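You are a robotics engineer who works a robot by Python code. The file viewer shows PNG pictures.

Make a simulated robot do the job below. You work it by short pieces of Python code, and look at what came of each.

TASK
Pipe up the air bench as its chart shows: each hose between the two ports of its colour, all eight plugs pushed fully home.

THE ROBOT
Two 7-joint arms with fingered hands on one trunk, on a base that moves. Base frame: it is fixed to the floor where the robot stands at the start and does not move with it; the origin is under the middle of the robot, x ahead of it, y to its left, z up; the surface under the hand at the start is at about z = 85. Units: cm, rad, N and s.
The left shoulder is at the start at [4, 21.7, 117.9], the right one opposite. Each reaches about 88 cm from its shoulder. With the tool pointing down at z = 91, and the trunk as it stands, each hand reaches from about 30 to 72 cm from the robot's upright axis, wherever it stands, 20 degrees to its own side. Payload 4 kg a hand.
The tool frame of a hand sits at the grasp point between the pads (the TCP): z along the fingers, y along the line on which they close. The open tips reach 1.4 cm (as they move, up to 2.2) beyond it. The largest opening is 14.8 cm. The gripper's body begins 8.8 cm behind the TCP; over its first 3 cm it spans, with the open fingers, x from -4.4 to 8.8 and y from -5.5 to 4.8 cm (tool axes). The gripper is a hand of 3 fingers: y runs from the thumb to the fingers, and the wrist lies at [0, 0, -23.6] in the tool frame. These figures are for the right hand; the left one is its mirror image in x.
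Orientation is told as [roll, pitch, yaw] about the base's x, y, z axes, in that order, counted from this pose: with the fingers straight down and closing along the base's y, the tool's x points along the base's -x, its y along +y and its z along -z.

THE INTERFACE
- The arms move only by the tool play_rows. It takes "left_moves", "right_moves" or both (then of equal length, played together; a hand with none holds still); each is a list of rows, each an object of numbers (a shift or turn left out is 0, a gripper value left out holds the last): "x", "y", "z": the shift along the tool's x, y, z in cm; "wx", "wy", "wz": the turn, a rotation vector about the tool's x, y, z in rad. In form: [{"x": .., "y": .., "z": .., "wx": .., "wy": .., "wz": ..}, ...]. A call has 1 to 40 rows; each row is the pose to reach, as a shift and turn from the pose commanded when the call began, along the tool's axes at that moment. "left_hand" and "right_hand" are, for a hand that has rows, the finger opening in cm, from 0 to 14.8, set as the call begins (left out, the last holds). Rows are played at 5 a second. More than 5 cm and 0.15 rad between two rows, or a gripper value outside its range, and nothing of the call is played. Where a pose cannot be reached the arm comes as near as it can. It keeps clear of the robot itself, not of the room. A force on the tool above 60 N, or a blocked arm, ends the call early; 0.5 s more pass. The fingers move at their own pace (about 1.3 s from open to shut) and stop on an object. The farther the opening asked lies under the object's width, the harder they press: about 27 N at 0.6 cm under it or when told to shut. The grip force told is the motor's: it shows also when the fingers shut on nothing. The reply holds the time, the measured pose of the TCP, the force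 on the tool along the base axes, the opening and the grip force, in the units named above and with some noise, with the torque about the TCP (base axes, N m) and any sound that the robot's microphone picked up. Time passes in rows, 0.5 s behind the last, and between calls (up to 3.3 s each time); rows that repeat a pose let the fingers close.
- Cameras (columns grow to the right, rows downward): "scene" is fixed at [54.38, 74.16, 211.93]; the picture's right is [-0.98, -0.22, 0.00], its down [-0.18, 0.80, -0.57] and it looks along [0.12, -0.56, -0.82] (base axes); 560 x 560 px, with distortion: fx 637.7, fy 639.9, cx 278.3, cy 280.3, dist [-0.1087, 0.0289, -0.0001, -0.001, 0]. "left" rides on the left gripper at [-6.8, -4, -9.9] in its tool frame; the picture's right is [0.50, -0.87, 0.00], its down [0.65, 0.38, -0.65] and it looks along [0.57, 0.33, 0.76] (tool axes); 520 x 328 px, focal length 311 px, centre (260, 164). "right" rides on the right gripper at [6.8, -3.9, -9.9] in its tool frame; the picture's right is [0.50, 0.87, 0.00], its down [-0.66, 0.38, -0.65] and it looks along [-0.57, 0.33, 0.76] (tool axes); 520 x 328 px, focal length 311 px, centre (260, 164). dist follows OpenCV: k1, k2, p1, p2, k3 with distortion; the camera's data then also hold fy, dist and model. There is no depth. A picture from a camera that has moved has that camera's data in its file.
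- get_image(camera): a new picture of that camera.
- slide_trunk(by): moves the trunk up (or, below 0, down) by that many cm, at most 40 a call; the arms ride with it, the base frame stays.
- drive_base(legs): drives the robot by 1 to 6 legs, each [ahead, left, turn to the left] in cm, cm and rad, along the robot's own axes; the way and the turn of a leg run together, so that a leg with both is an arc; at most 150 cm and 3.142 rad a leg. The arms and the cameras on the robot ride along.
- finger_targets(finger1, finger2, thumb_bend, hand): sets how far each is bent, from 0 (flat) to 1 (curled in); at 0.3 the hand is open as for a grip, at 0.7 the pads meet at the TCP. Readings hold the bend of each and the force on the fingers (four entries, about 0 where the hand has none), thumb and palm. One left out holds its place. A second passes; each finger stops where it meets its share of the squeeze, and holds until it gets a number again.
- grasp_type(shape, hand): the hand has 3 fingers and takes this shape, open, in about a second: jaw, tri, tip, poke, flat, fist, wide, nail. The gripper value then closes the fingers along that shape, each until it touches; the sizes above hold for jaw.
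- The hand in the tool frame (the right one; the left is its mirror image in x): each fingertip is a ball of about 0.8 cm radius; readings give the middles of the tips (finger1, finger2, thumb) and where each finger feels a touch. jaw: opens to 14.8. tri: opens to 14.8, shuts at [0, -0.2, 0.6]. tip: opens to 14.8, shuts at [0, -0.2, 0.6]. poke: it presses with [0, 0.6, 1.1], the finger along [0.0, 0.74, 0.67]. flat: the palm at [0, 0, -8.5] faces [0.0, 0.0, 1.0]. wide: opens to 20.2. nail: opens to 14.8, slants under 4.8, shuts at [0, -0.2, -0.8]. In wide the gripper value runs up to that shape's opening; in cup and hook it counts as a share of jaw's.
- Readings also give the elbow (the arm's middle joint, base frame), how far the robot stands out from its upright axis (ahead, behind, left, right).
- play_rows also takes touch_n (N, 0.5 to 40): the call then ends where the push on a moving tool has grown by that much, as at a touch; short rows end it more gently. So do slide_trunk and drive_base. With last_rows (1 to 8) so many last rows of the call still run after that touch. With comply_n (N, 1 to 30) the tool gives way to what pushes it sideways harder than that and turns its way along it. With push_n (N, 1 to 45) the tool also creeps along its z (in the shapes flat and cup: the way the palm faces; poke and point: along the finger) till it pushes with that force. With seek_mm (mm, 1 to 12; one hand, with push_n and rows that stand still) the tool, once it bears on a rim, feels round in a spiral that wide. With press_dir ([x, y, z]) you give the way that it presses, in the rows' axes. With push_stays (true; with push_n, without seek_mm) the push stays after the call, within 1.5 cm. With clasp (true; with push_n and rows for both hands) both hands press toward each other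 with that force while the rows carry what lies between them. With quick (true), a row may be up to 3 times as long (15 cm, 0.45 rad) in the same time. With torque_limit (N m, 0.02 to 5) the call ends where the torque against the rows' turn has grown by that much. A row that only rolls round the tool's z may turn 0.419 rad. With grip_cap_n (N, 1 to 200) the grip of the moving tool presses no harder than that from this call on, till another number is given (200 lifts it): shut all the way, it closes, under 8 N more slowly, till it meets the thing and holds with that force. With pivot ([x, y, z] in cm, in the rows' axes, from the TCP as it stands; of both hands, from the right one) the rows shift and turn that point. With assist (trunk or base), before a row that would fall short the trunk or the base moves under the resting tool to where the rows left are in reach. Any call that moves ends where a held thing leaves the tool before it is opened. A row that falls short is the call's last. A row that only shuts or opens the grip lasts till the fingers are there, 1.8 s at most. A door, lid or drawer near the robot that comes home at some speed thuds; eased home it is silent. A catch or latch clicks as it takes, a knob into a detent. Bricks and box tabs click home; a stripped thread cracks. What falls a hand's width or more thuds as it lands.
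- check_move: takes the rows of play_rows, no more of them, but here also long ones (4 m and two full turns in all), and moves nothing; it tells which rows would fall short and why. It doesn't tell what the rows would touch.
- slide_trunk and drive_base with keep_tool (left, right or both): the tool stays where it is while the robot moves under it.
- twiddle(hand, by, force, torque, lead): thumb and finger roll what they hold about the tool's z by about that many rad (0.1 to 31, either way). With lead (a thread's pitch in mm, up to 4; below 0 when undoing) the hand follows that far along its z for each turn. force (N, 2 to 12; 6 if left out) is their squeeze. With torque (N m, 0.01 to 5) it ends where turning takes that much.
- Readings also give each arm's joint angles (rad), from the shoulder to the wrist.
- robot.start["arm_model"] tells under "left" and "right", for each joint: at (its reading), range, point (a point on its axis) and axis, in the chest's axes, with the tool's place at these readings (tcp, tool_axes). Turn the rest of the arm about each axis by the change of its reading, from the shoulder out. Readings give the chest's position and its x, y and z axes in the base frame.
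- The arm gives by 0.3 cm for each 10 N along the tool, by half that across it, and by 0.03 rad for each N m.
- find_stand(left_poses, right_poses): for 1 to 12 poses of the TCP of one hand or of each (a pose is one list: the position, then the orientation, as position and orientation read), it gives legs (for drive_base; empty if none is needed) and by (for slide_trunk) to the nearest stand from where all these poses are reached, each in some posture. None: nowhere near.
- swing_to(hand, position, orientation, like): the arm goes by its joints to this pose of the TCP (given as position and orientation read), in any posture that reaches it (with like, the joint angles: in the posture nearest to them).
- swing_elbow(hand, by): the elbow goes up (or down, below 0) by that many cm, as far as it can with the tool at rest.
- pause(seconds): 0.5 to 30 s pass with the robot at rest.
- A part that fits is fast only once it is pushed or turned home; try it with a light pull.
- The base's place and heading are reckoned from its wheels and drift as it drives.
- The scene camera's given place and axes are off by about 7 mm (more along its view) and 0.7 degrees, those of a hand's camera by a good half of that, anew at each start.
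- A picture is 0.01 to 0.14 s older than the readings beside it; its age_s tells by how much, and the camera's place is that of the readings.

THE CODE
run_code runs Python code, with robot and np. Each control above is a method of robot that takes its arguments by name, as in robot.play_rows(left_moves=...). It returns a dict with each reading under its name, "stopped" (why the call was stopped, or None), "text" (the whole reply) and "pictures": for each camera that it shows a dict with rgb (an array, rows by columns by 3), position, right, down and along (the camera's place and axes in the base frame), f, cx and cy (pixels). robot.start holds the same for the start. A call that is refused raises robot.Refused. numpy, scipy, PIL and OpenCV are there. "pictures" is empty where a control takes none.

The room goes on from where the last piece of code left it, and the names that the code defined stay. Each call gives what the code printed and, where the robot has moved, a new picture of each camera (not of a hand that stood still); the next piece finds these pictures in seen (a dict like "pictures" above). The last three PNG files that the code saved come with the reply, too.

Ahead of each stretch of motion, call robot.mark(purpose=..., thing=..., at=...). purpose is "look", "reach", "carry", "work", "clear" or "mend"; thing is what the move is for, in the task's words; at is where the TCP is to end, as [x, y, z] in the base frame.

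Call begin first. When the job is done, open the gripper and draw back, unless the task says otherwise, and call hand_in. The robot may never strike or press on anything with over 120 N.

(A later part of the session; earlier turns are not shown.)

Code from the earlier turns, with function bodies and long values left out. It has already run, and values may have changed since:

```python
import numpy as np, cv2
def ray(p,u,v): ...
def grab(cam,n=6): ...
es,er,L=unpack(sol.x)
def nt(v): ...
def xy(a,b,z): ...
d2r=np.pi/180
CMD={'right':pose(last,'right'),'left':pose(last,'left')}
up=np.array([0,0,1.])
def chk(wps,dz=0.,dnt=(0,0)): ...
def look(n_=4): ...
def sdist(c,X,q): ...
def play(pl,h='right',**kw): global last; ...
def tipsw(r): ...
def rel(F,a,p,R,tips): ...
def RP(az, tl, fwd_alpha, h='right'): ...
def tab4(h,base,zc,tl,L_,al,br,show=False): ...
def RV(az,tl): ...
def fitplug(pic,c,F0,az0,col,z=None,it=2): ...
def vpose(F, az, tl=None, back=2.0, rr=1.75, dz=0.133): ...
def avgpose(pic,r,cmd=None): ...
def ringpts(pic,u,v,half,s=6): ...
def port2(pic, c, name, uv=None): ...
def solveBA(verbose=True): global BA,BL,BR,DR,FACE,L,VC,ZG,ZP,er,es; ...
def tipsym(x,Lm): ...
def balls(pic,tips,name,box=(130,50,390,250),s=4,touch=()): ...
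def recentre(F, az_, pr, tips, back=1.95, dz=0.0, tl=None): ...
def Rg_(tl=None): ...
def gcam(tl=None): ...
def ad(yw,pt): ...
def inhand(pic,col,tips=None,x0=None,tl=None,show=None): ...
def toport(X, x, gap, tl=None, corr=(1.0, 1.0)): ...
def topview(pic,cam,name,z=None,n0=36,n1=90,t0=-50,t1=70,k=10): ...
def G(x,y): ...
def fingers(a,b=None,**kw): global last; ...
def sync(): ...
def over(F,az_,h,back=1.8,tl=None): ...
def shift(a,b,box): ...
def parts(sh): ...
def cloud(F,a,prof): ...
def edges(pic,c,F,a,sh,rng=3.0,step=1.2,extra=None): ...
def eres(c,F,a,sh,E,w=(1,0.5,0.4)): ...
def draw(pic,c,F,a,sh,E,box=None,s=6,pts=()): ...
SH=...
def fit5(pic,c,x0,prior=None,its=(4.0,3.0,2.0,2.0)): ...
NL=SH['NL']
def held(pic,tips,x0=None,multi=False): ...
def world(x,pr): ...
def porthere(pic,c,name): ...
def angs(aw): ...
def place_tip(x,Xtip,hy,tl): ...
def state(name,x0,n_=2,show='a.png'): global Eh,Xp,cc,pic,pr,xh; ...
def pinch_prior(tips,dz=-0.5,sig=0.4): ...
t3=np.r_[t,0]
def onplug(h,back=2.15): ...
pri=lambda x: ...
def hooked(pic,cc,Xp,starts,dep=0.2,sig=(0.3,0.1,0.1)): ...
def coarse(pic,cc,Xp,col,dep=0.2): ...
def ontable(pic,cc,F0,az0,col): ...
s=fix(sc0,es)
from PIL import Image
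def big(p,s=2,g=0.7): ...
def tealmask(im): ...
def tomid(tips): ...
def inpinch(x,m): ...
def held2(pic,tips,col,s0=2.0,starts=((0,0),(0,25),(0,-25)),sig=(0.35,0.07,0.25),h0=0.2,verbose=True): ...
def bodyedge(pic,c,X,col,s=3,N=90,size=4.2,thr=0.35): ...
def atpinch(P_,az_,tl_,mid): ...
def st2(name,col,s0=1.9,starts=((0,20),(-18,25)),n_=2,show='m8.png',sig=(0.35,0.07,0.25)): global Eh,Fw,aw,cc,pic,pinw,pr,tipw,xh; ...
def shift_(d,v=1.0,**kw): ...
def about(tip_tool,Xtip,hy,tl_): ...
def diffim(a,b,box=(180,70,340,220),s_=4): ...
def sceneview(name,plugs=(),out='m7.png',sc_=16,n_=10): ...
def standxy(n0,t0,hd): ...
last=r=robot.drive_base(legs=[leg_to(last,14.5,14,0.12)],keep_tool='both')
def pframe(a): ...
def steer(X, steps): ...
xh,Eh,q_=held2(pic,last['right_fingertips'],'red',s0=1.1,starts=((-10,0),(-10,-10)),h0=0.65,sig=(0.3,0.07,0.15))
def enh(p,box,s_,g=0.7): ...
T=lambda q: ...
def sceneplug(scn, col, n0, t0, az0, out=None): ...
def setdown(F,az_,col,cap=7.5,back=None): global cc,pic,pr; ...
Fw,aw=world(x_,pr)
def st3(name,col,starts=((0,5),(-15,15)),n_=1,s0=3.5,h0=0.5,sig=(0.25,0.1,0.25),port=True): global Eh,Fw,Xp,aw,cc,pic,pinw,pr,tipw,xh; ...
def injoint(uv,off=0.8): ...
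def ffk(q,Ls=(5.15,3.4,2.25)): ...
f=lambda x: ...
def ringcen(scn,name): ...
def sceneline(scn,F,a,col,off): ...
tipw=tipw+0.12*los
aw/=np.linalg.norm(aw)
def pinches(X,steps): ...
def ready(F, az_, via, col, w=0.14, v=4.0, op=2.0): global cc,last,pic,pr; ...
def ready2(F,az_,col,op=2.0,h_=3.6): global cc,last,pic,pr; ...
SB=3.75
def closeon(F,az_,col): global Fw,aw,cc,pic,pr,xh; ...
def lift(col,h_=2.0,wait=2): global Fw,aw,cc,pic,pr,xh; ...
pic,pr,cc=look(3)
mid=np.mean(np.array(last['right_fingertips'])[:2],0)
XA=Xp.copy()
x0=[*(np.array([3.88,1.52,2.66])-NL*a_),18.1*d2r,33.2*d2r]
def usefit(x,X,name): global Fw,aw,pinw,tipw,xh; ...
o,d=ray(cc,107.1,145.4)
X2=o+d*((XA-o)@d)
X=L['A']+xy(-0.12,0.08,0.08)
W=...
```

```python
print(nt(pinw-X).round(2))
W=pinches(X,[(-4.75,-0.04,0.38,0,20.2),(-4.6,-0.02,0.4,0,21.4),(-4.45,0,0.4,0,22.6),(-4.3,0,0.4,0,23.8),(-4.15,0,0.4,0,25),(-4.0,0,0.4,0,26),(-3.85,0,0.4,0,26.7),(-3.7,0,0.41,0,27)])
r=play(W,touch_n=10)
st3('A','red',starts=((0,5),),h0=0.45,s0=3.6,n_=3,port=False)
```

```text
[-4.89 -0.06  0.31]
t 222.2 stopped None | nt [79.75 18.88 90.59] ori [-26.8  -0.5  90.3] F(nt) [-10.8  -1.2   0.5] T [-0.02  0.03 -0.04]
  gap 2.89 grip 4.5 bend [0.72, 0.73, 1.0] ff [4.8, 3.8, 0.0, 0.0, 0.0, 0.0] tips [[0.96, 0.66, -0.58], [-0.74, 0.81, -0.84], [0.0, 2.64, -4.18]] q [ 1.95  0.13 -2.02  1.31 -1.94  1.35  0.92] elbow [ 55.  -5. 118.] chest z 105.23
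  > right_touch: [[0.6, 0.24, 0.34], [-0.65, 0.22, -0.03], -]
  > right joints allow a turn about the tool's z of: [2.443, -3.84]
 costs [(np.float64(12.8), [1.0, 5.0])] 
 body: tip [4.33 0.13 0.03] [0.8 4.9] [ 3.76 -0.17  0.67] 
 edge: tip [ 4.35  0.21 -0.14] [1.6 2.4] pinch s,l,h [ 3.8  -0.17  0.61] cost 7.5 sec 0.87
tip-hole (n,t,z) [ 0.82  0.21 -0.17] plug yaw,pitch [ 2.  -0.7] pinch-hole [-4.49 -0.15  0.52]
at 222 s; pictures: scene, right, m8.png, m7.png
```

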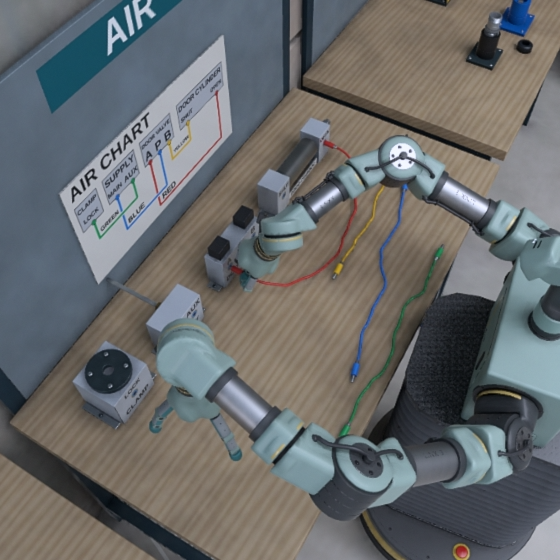

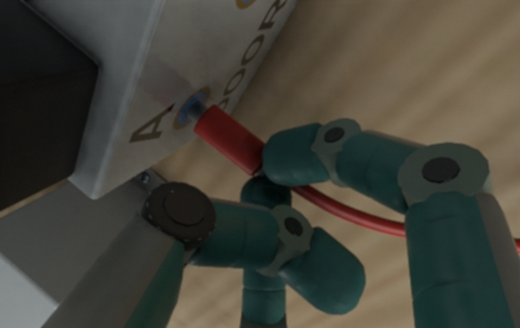

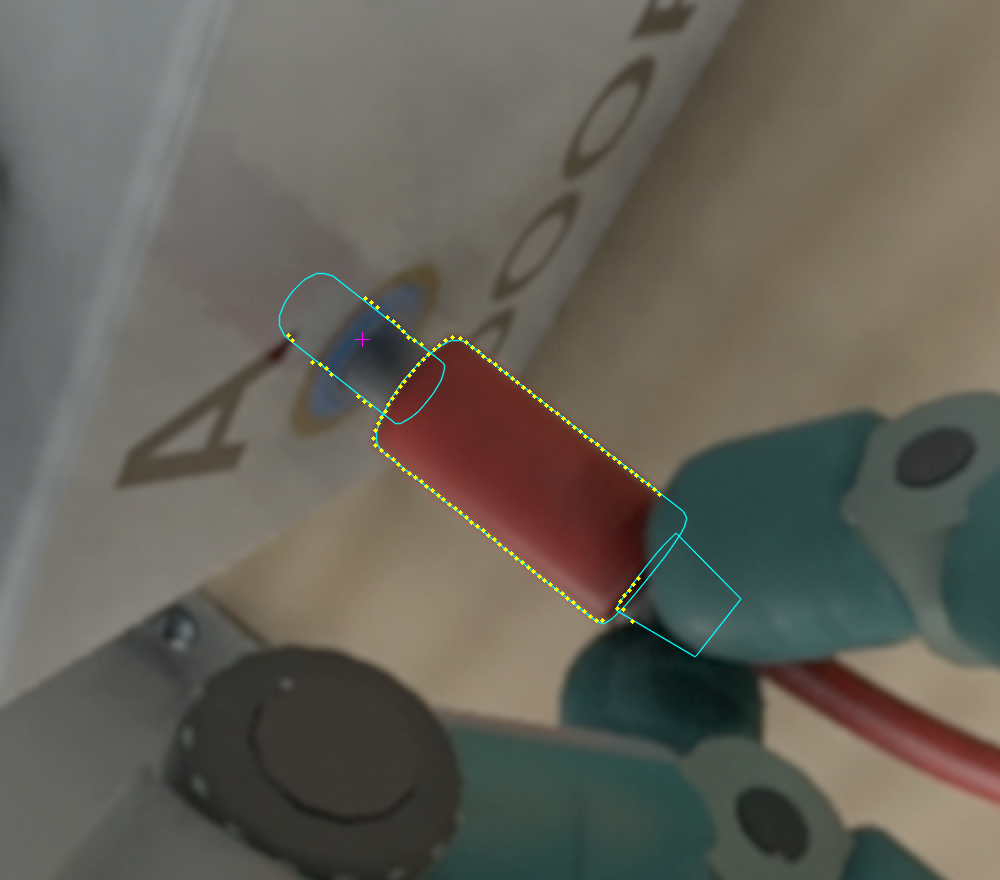

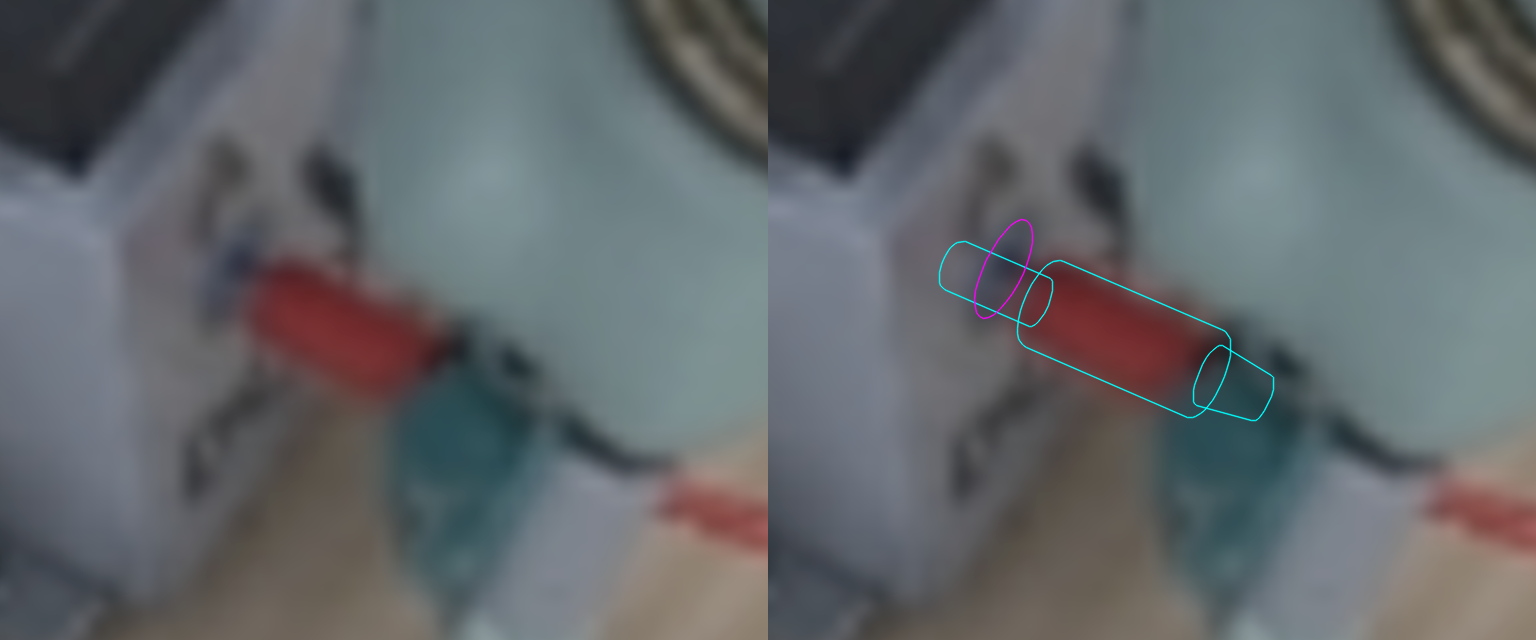

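```python
def pushon(dns,tls,up_=0.1,dt=0.,**kw):
    p0,Rc=CMD['right']; mid=np.mean(np.array(last['right_fingertips'])[:2],0); P0=p0+Rc@mid; W=[]
    for dn,tl_ in zip(dns,tls):
        R=RV(0,tl_*d2r); W.append((P0+xy(dn,dt*dn,up_*dn)-R@mid,R))
    return play(W,**kw)
print(nt(CMD['right'][0]).round(2))
r=pushon([0.15,0.3,0.45,0.6,0.75,0.9,1.05],[28,29,30,30.8,31.4,31.8,32],up_=0.05,dt=0.08,touch_n=13)
st3('A','red',starts=((0,0),),h0=0.5,s0=3.7,n_=3,port=False)
```

```text
[80.11 18.95 90.39]
t 224.3 stopped None | nt [80.56 19.14 90.75] ori [-31.5  -0.1  90.2] F(nt) [-18.5  -1.3   2.8] T [ 0.04  0.11 -0.04]
  gap 3.04 grip 8.2 bend [0.7, 0.72, 1.0] ff [9.5, 6.9, 0.0, 0.0, 0.0, 0.0] tips [[1.21, 1.0, -0.39], [-0.71, 1.51, -0.92], [0.05, 2.7, -4.33]] q [ 1.95  0.12 -2.04  1.35 -2.02  1.31  1.02] elbow [ 55.  -5. 118.] chest z 105.34
  > right_touch: [[0.66, 0.73, 0.0], [-0.4, 0.95, -0.15], -]
  > right joints allow a turn about the tool's z of: [2.443, -4.014]
 costs [(np.float64(11.9), [1.0, 0.0])] 
 body: tip [ 3.68 -0.03 -0.47] [0.8 0.4] [ 3.56 -0.15  0.44] 
 edge: tip [ 3.7   0.06 -0.66] [ 1.  -1.5] pinch s,l,h [ 3.6  -0.21  0.47] cost 8.1 sec 0.95
tip-hole (n,t,z) [ 0.99  0.3  -0.15] plug yaw,pitch [1.2 0. ] pinch-hole [-4.14 -0.02  0.31]
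at 224 s; pictures: scene, right, m8.png, m7.png
```

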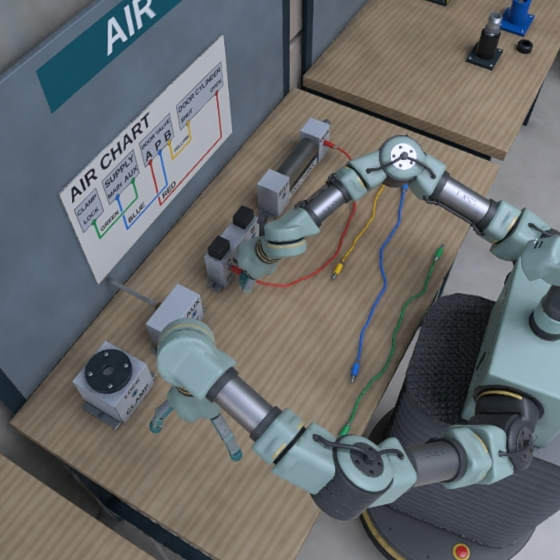

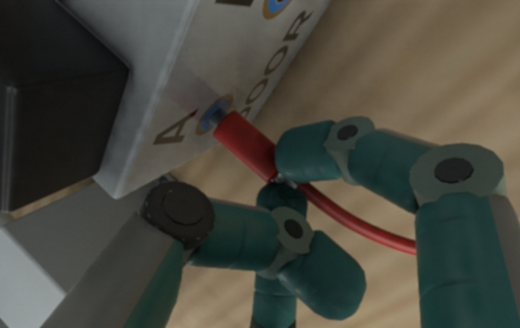

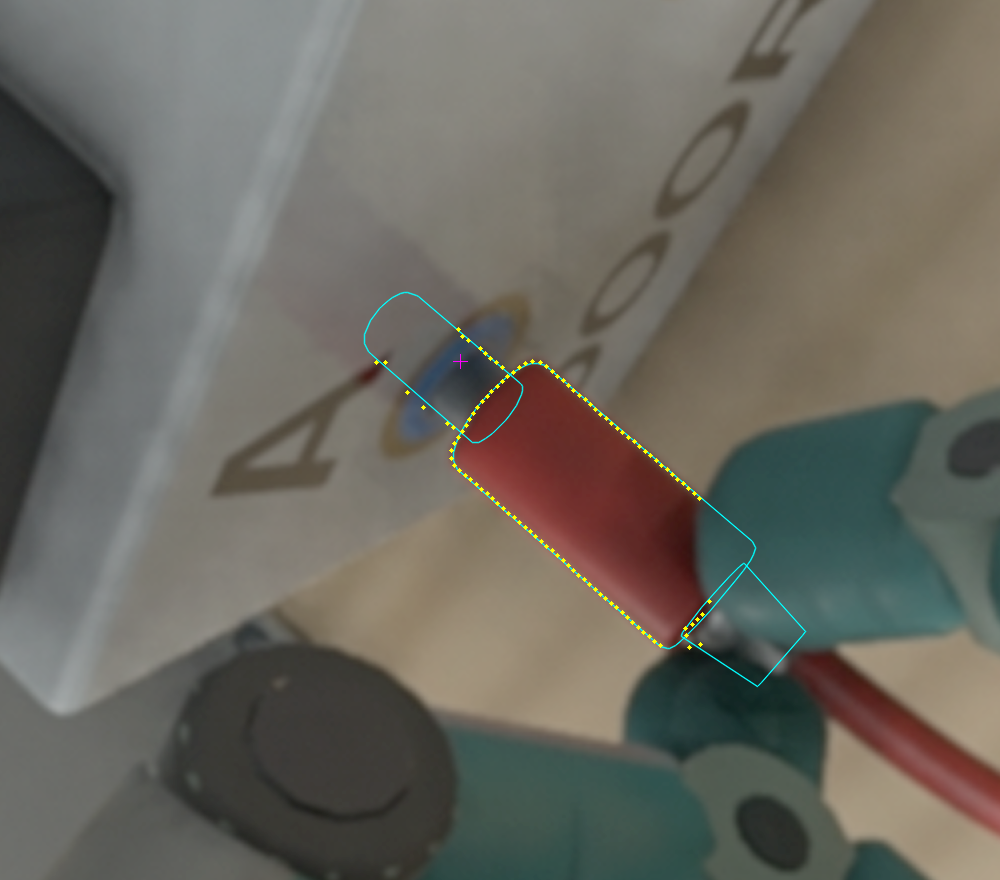

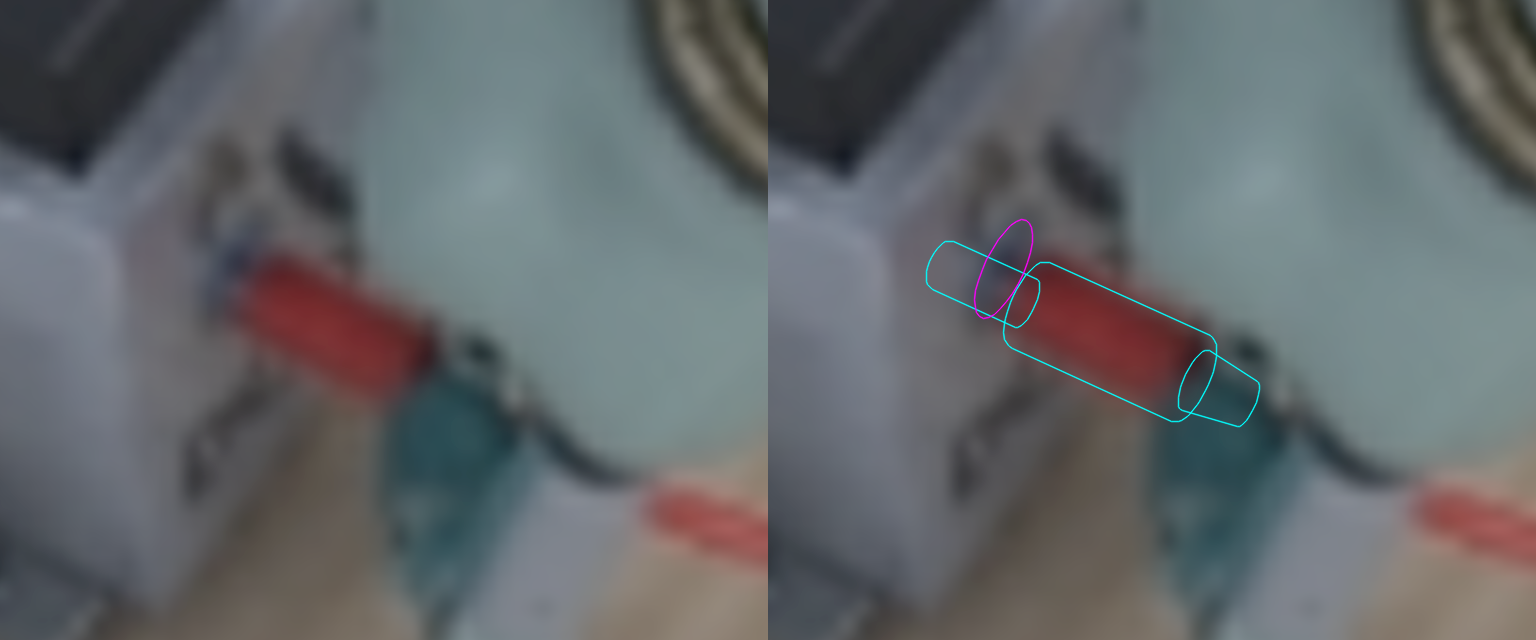

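```python
r=pushon([0.1],[32],up_=0.0,dt=0.5,grip_cap_n=24)
if 'snap' not in r['text']: r=fingers(1.0)
st3('A','red',starts=((0,0),),h0=0.5,s0=3.7,n_=3,port=False)
```

```text
t 224.9 stopped None | nt [80.6  19.12 90.76] ori [-31.5  -0.1  90.2] F(nt) [-18.2  -2.1   2.6] T [-0.03  0.1  -0.05]
  gap 2.68 grip 8.2 bend [0.7, 0.72, 1.0] ff [9.5, 7.0, 0.0, 0.1, 0.0, 0.0] tips [[1.16, 0.9, -0.38], [-0.71, 1.51, -0.92], [0.05, 2.79, -3.92]] q [ 1.95  0.13 -2.04  1.35 -2.02  1.31  1.02] elbow [ 55.  -5. 118.] chest z 105.34
  > right_touch: [[0.74, 0.87, 0.01], [-0.43, 0.81, -0.19], -]
  > right joints allow a turn about the tool's z of: [2.443, -4.014]
t 225.8 stopped None | nt [80.31 19.04 90.89] ori [-31.5  -0.2  90.3] F(nt) [-21.9  -1.9   4.2] T [ 0.    0.19 -0.05]
  gap 2.93 grip 10.7 bend [0.7, 0.72, 1.0] ff [10.5, 11.5, 0.1, 0.0, 0.0, 0.0] tips [[1.17, 0.89, -0.16], [-0.65, 1.47, -0.6], [0.03, 2.79, -3.95]] q [ 1.95  0.12 -2.04  1.35 -2.02  1.32  1.02] elbow [ 55.  -5. 118.] chest z 105.34
  > right_mean force: [-19.96, 4.17, 4.38]
  > right_touch: [[0.69, 0.73, 0.2], [-0.32, 0.75, 0.24], -]
 costs [(np.float64(11.7), [1.0, 1.0])] 
 body: tip [ 3.84 -0.04 -0.64] [0.7 1. ] [ 3.51 -0.17  0.47] 
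 edge: tip [ 3.85  0.05 -0.83] [ 1.3 -1.3] pinch s,l,h [ 3.55 -0.2   0.45] cost 7.8 sec 0.98
tip-hole (n,t,z) [ 0.89  0.28 -0.22] plug yaw,pitch [1.6 0.1] pinch-hole [-4.18 -0.05  0.22]
at 226 s; pictures: scene, m8.png, m7.png
```

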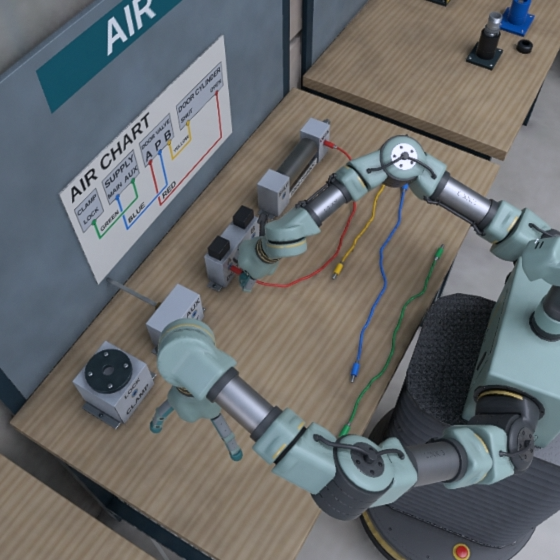

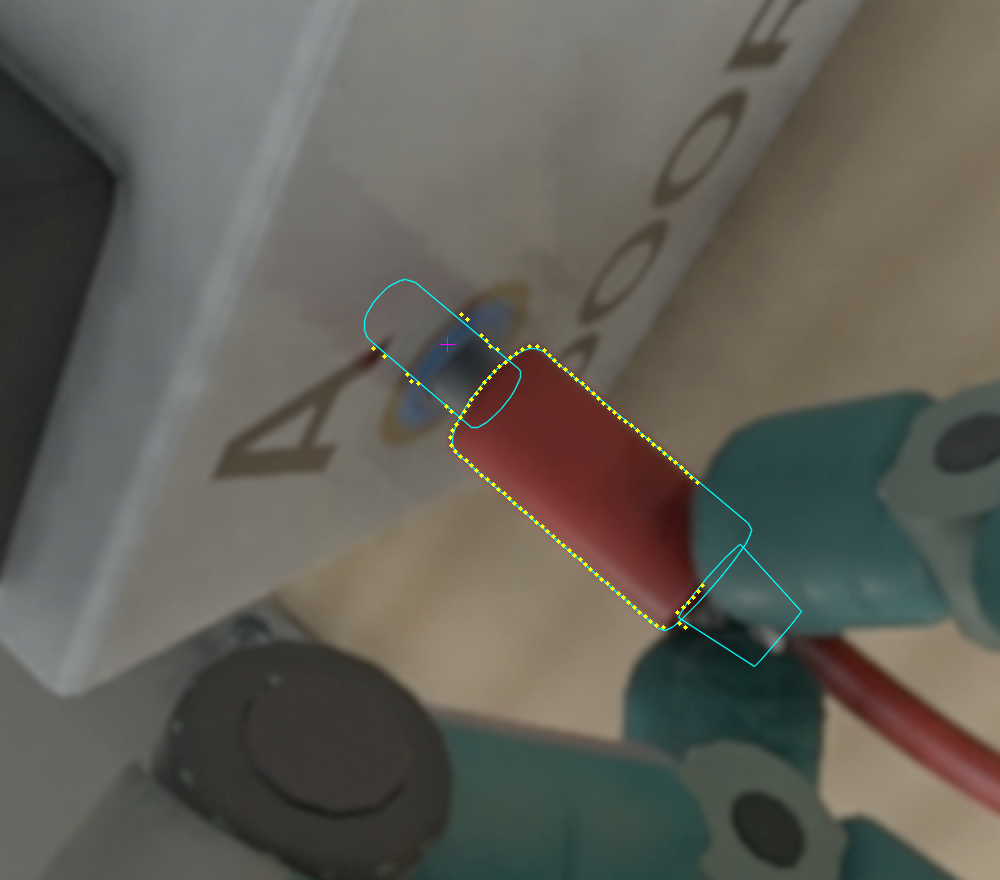

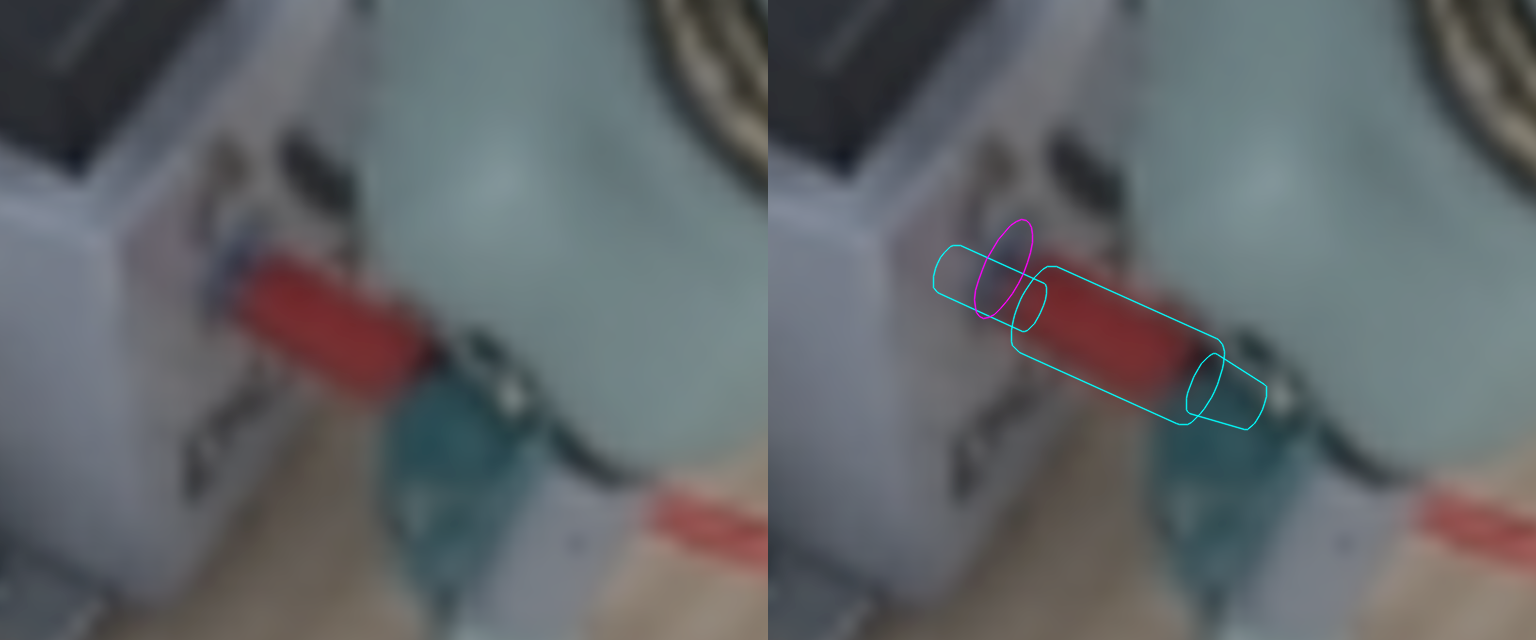

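```python
p0,Rc=CMD['right']
r=play([(p0+xy(a,b,c_),Rc) for a,b,c_ in ((0.05,-0.05,0.12),(0.1,-0.1,0.24),(0.2,-0.13,0.33),(0.3,-0.14,0.37))])
st3('A','red',starts=((0,0),),h0=0.5,s0=3.6,n_=3,port=False)
```

```text
t 226.9 stopped None | nt [80.53 19.09 91.15] ori [-31.1  -0.2  90.2] F(nt) [-25.6  -1.8   2.6] T [0.  0.2 0. ]
  gap 2.88 grip 12.7 bend [0.69, 0.71, 1.0] ff [10.4, 14.2, 0.0, 0.1, 0.0, 0.0] tips [[1.07, 1.12, -0.18], [-0.61, 1.62, -0.59], [0.08, 2.8, -3.85]] q [ 1.95  0.12 -2.04  1.33 -2.01  1.32  1.  ] elbow [ 55.  -5. 118.] chest z 105.34
  > right_touch: [[0.67, 0.96, 0.33], [-0.43, 0.94, 0.25], -]
  > right joints allow a turn about the tool's z of: [2.443, -4.014]
 costs [(np.float64(10.3), [2.0, -1.0])] 
 body: tip [ 3.7   0.06 -0.87] [ 2.  -0.9] [ 3.56 -0.11  0.44] 
 edge: tip [ 3.72  0.06 -0.95] [ 0.8 -0.7] pinch s,l,h [ 3.59 -0.22  0.54] cost 8.3 sec 0.84
tip-hole (n,t,z) [ 0.98  0.3  -0.13] plug yaw,pitch [1.2 0.3] pinch-hole [-4.13 -0.02  0.37]
at 227 s; pictures: scene, m8.png, m7.png
```

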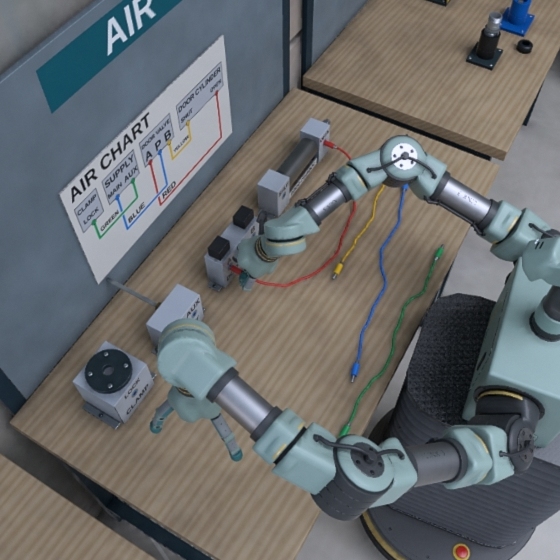

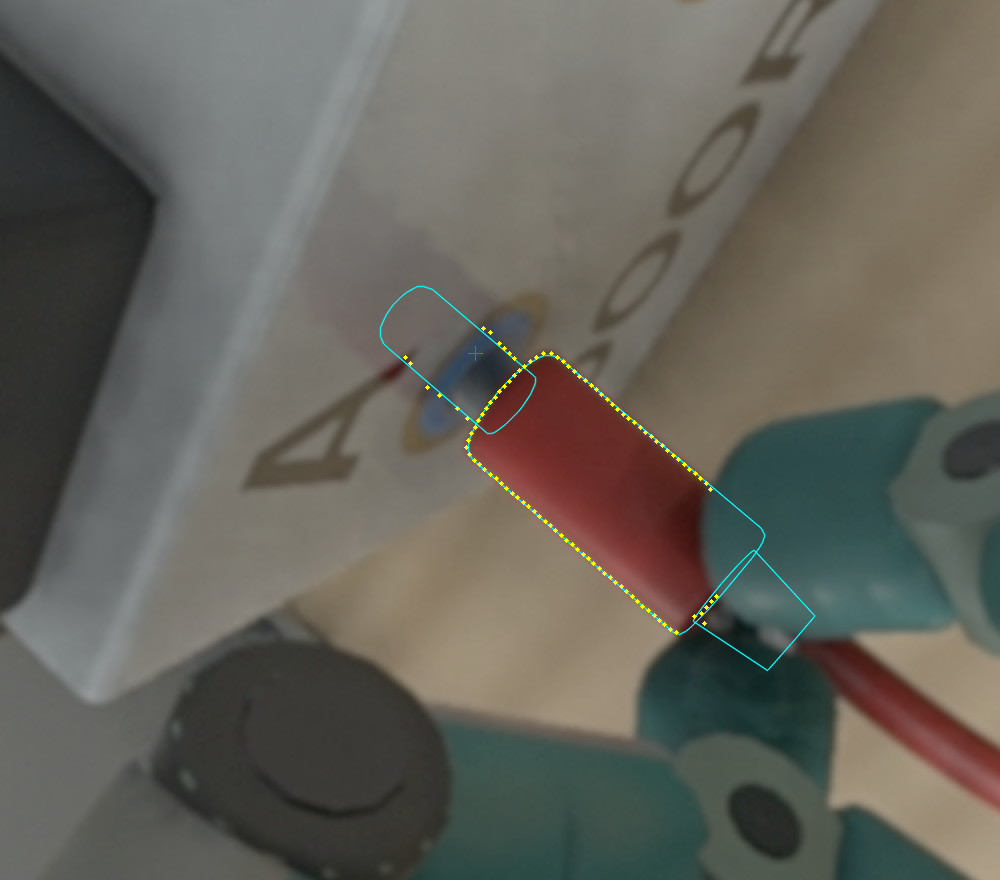

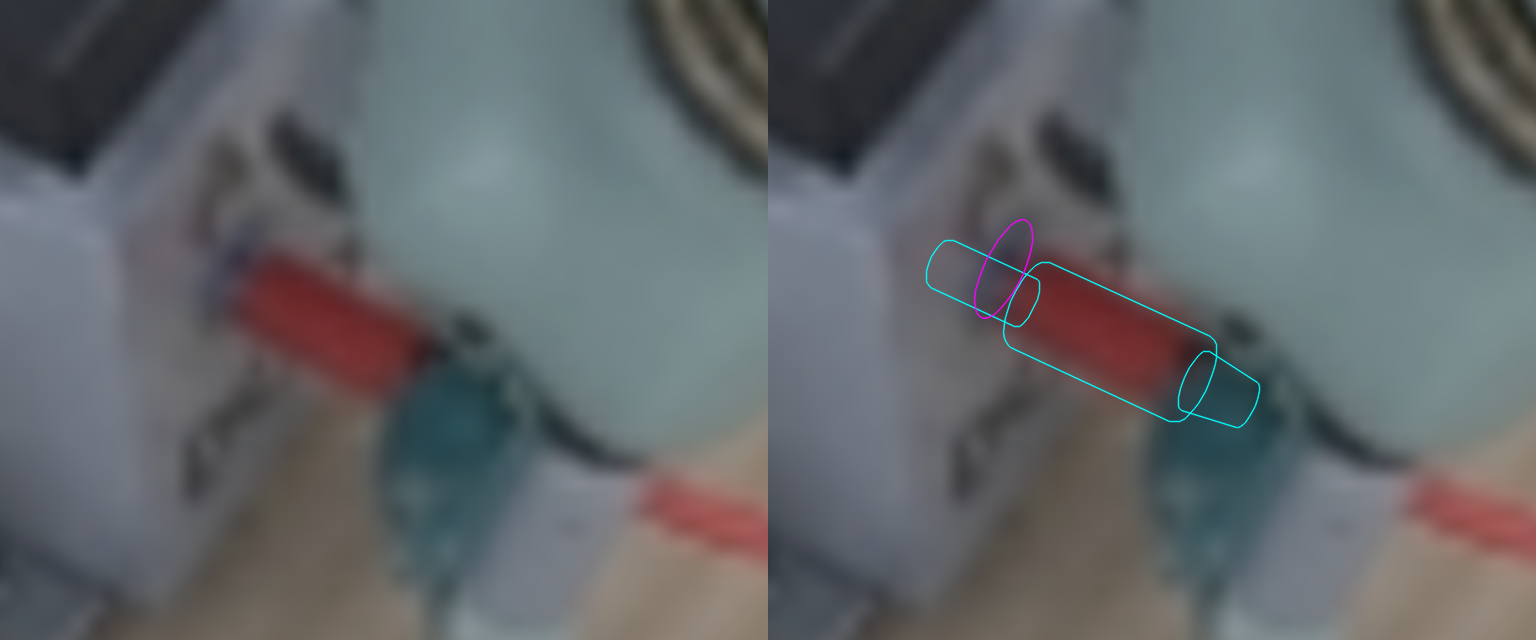

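```python
p0,Rc=CMD['right']
r=play([(p0+xy(a,-0.2*a,0.35*a),Rc) for a in (0.15,0.3,0.45,0.6)])
st3('A','red',starts=((0,0),),h0=0.5,s0=3.6,n_=3,port=False)
```

```text
t 228.3 stopped None | nt [81.28 19.09 91.47] ori [-31.   -0.2  90.4] F(nt) [-24.4   1.    3.6] T [ 0.04  0.27 -0.04]
  gap 3.27 grip 12.0 bend [0.69, 0.71, 1.0] ff [5.7, 18.2, 0.0, 0.0, 0.1, 0.1] tips [[1.28, 0.71, -0.06], [-0.65, 1.95, -0.57], [0.02, 2.81, -4.1]] q [ 1.95  0.12 -2.03  1.29 -1.99  1.32  0.96] elbow [ 55.  -5. 118.] chest z 105.26
  > right_touch: [[0.7, 0.95, 0.59], [-0.44, 1.45, 0.37], -]
  > right joints allow a turn about the tool's z of: [2.443, -4.014]
  > heard: snap
 costs [(np.float64(17.1), [4.0, -3.0])] 
 body: tip [ 3.38  0.11 -1.18] [ 3.7 -3.2] [ 3.22 -0.12  0.52] 
 edge: tip [ 3.34  0.06 -1.18] [ 3.2 -3.9] pinch s,l,h [ 3.18 -0.12  0.47] cost 7.9 sec 0.71
tip-hole (n,t,z) [ 1.34  0.3  -0.07] plug yaw,pitch [ 3.6 -2.9] pinch-hole [-3.33 -0.11  0.63]
at 228 s; pictures: scene, right, m8.png, m7.png
```

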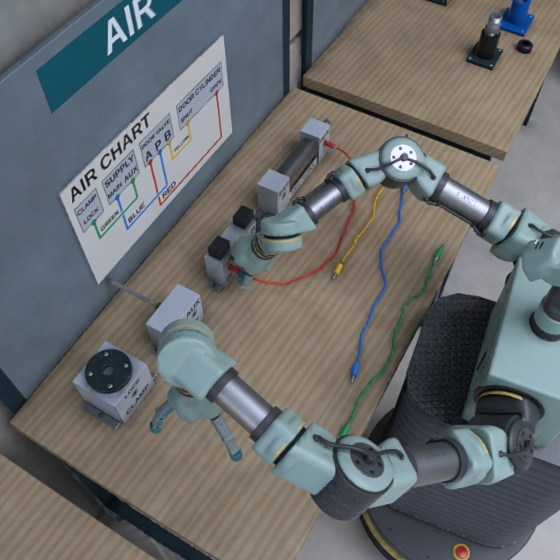

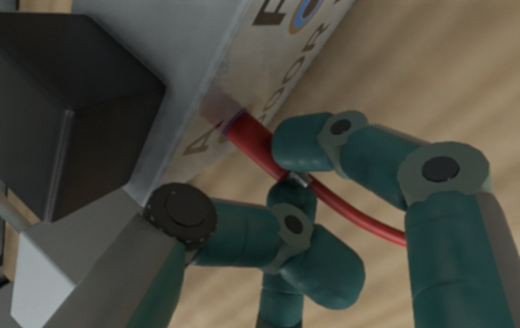

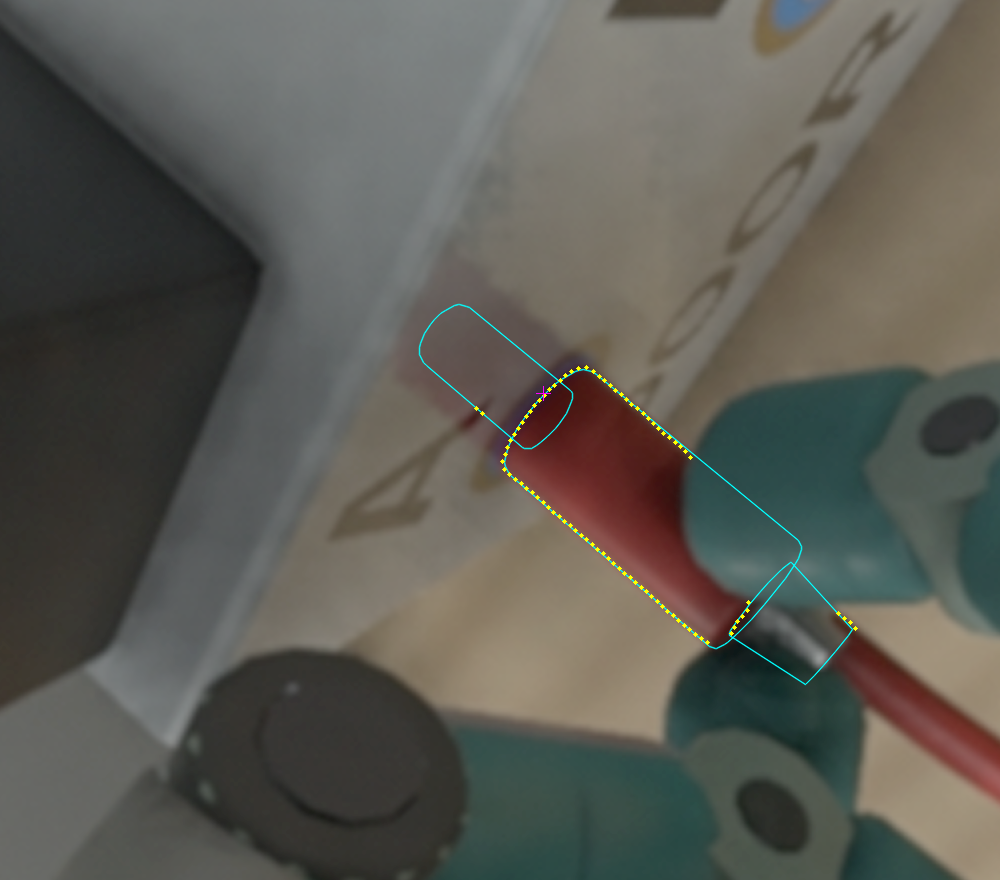

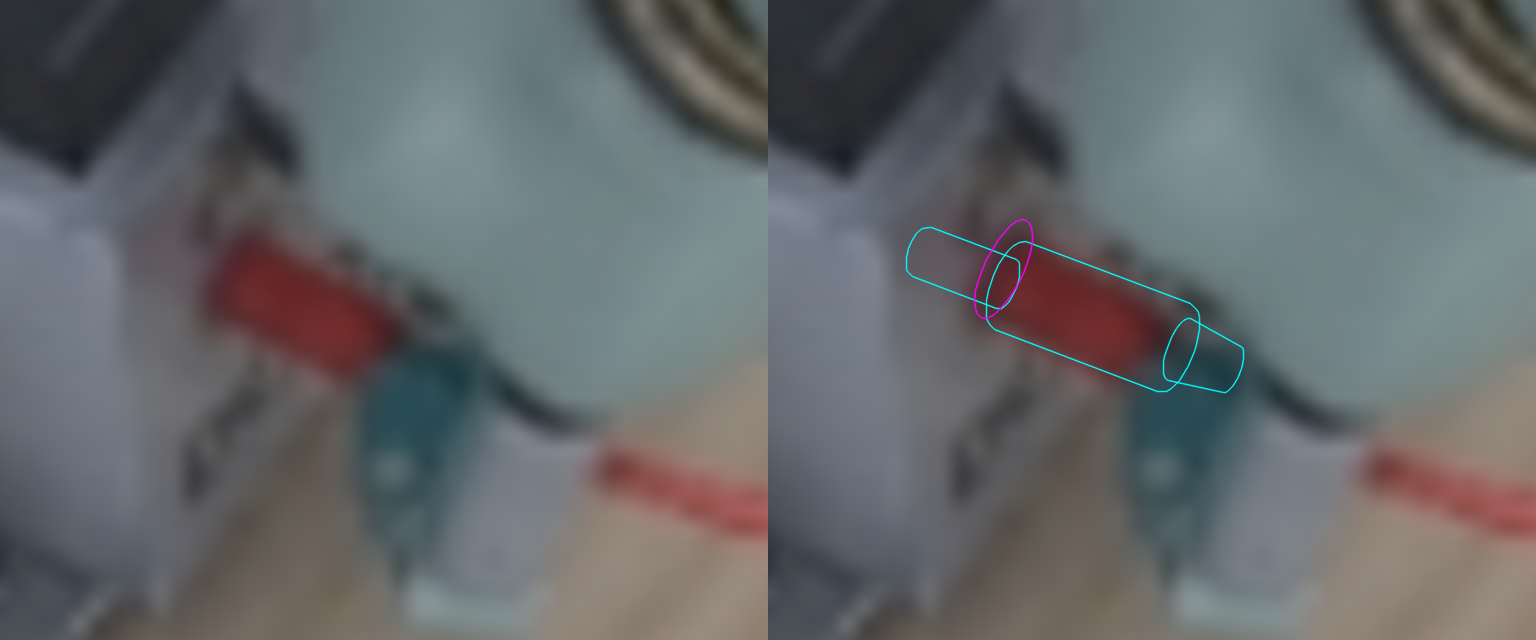

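```python
robot.mark(purpose='clear',thing='red hose plug in VALVE A',at=list(np.round(xy(78,18.5,96),1)))
r=fingers(0.6); sync()
scn,_=grab('scene',10); topview(scn,s,'m6.png'); topview(scn,s,'m7.png',n0=54,n1=86,t0=-22,t1=26,k=24)
pic,pr,cc=look(3); Image.fromarray(pic['rgb']).resize((1040,656),Image.LANCZOS).save('m8.png')
```

```text
t 229.8 stopped None | nt [82.14 18.75 91.26] ori [-32.   -0.1  90.1] F(nt) [-0.   0.7  0.2] T [-0.03  0.01  0.01]
  gap 3.71 grip 0.0 bend [0.6, 0.6, 1.0] ff [0.0, 0.0, 0.0, 0.0, 0.0, 0.0] tips [[2.27, 1.29, 0.66], [-2.27, 1.37, 0.52], [-0.1, 2.93, -3.72]] q [ 1.94  0.12 -2.04  1.29 -2.01  1.31  0.97] elbow [ 55.  -5. 118.] chest z 105.15
  > right_mean force: [-4.12, 1.89, 0.83]
at 230 s; pictures: scene, right, m6.png, m7.png, m8.png
```

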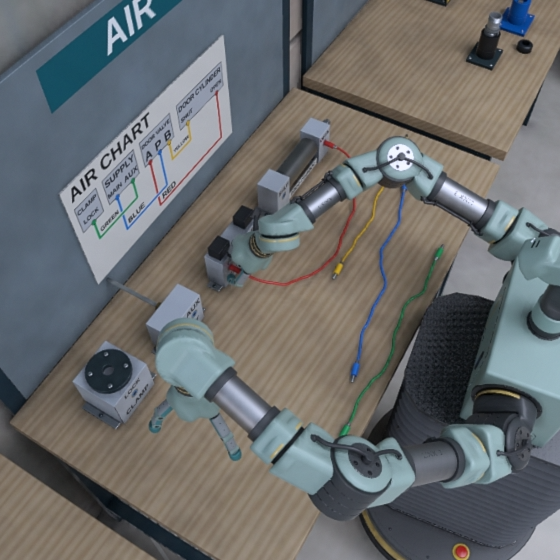

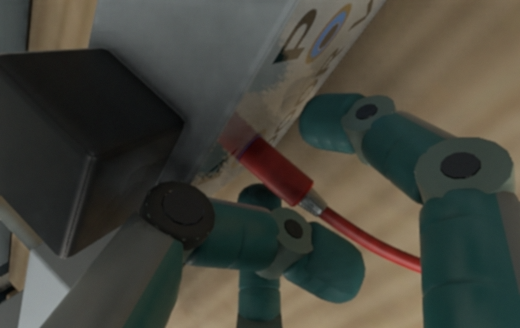

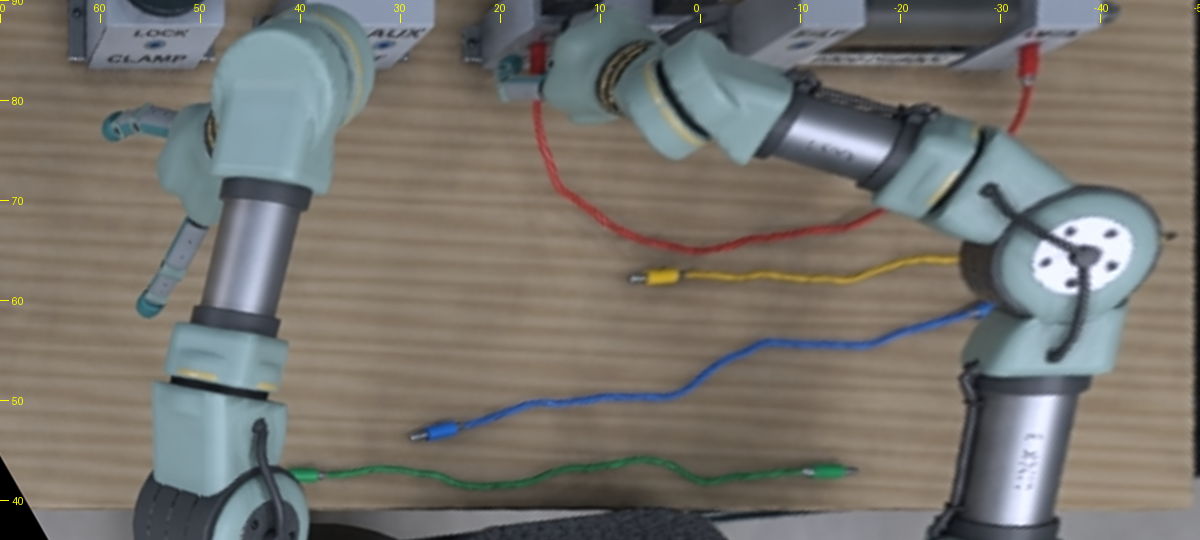

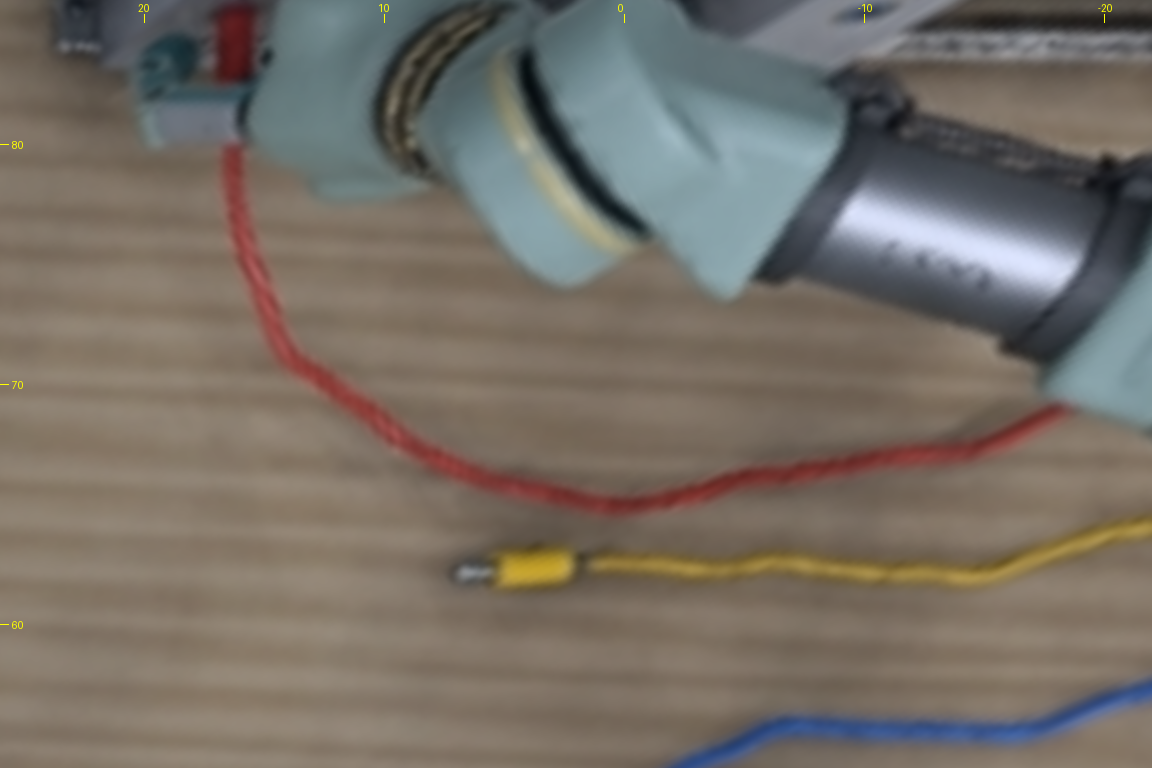

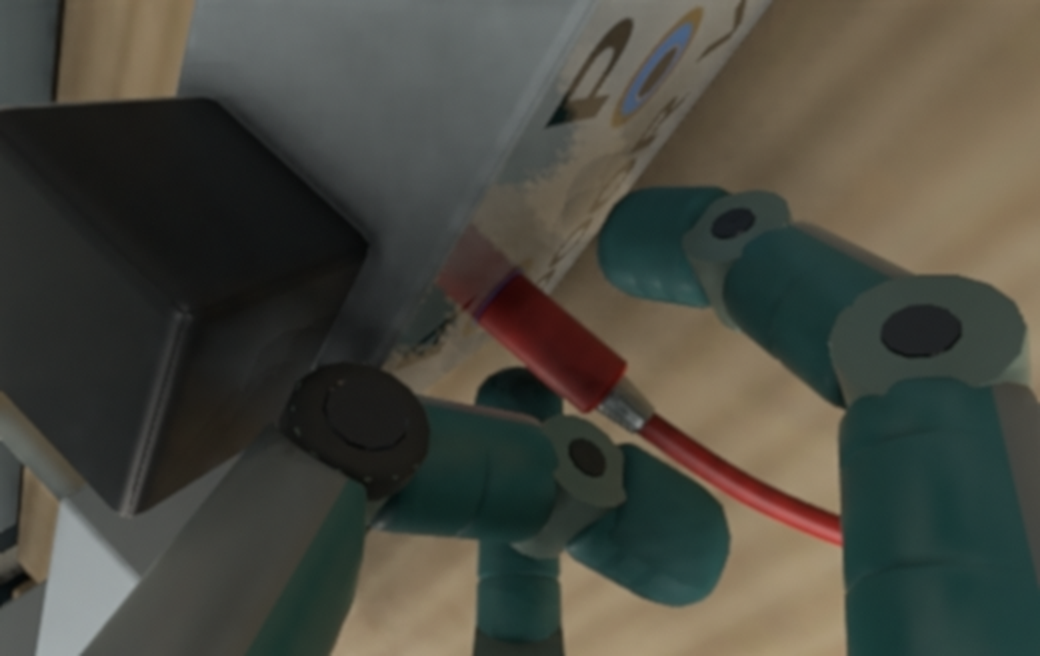

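```python
print(last['right_shape'])
F,az=sceneplug(scn,'yellow',62.3,3.6,92*d2r); print(nt(F))
TP=8*d2r
p0,Rc=CMD['right']
ex=[(p0+xy(-2.2,0,0.8),Rc),(p0+xy(-5.0,-0.5,4.5),RV(8*d2r,26*d2r))]
W=ex+[over(F,az,6.0,SB,TP),over(F,az,0,SB,TP)]
print(chk(W))
mid=np.array([0.06,0.36,-0.93])
print(chk(W+[atpinch((77,8.5,90.9),0,10,mid)]))
```

```text
fingers
yellow centre [62.26  3.93 85.68] az 94.5
[62.145  5.377 85.684]
every row is in reach
every row is in reach
at 230 s; pictures: scene
```

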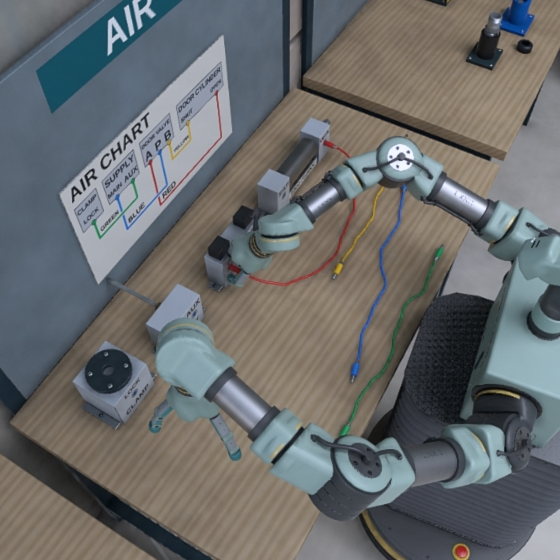

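```python
robot.mark(purpose='reach',thing='yellow hose plug for VALVE B',at=list(np.round(over(F,az,0,SB,TP)[0],1)))
o_=ready(F,az,ex,'yellow')
if o_: F,az=o_
Image.fromarray(pic['rgb']).resize((1040,656),Image.LANCZOS).save('m8.png')
```

```text
t 233.2 stopped None | nt [62.43  2.48 90.98] ori [  -7.7   -0.1 -175.5] F(nt) [ 0.4  0.  -0.7] T [-0.02  0.03 -0.04]
  gap 3.7 grip 0.0 bend [0.6, 0.6, 1.0] ff [0.0, 0.0, 0.0, 0.0, 0.0, 0.0] tips [[2.27, 1.29, 0.66], [-2.27, 1.37, 0.52], [-0.1, 2.93, -3.72]] q [ 2.11  0.69 -2.04  1.9  -1.57  1.46 -0.9 ] elbow [ 49. -25. 120.] chest z 105.31
  > right joints allow a turn about the tool's z of: [3.84, -2.094]
t 236.6 stopped None | nt [62.6   2.55 88.68] ori [  -7.7   -0.1 -175.5] F(nt) [ 1.1 -0.1  1.3] T [0.01 0.03 0.  ]
  gap 2.5 grip 2.6 bend [0.7, 0.7, 0.55] ff [0.0, 0.0, 0.1, 0.0, 0.0, 0.1] tips [[1.58, 0.87, -0.77], [-1.54, 0.89, -0.78], [0.03, -2.41, -0.76]] q [ 2.06  0.69 -2.05  1.91 -1.6   1.41 -0.86] elbow [ 50. -25. 118.] chest z 105.31
  > right joints allow a turn about the tool's z of: [3.84, -2.094]
t 237.8 stopped None | nt [62.6   2.55 88.69] ori [  -7.7   -0.1 -175.5] F(nt) [ 0.3 -0.1 -0.3] T [ 0.01 -0.01  0.01]
  gap 2.17 grip 0.1 bend [0.72, 0.72, 1.0] ff [0.1, 0.0, 0.0, 0.0, 0.0, 0.0] tips [[1.37, 0.76, -1.0], [-1.3, 0.76, -0.91], [0.0, 2.67, -3.83]] q [ 2.06  0.69 -2.05  1.91 -1.6   1.41 -0.86] elbow [ 50. -25. 118.] chest z 105.31
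  > right_mean force: [0.09, -0.09, -0.02]
plug front [62.16  5.56 85.68] az 94.7 res 0.2
 edge fit [62.2   5.54 85.69] 94.2 0.35
[[-3.86 -1.56  3.89]
 [-3.87  1.11  3.8 ]
 [-6.15 -0.21  6.43]]
at 238 s; pictures: scene, right, m8.png
```

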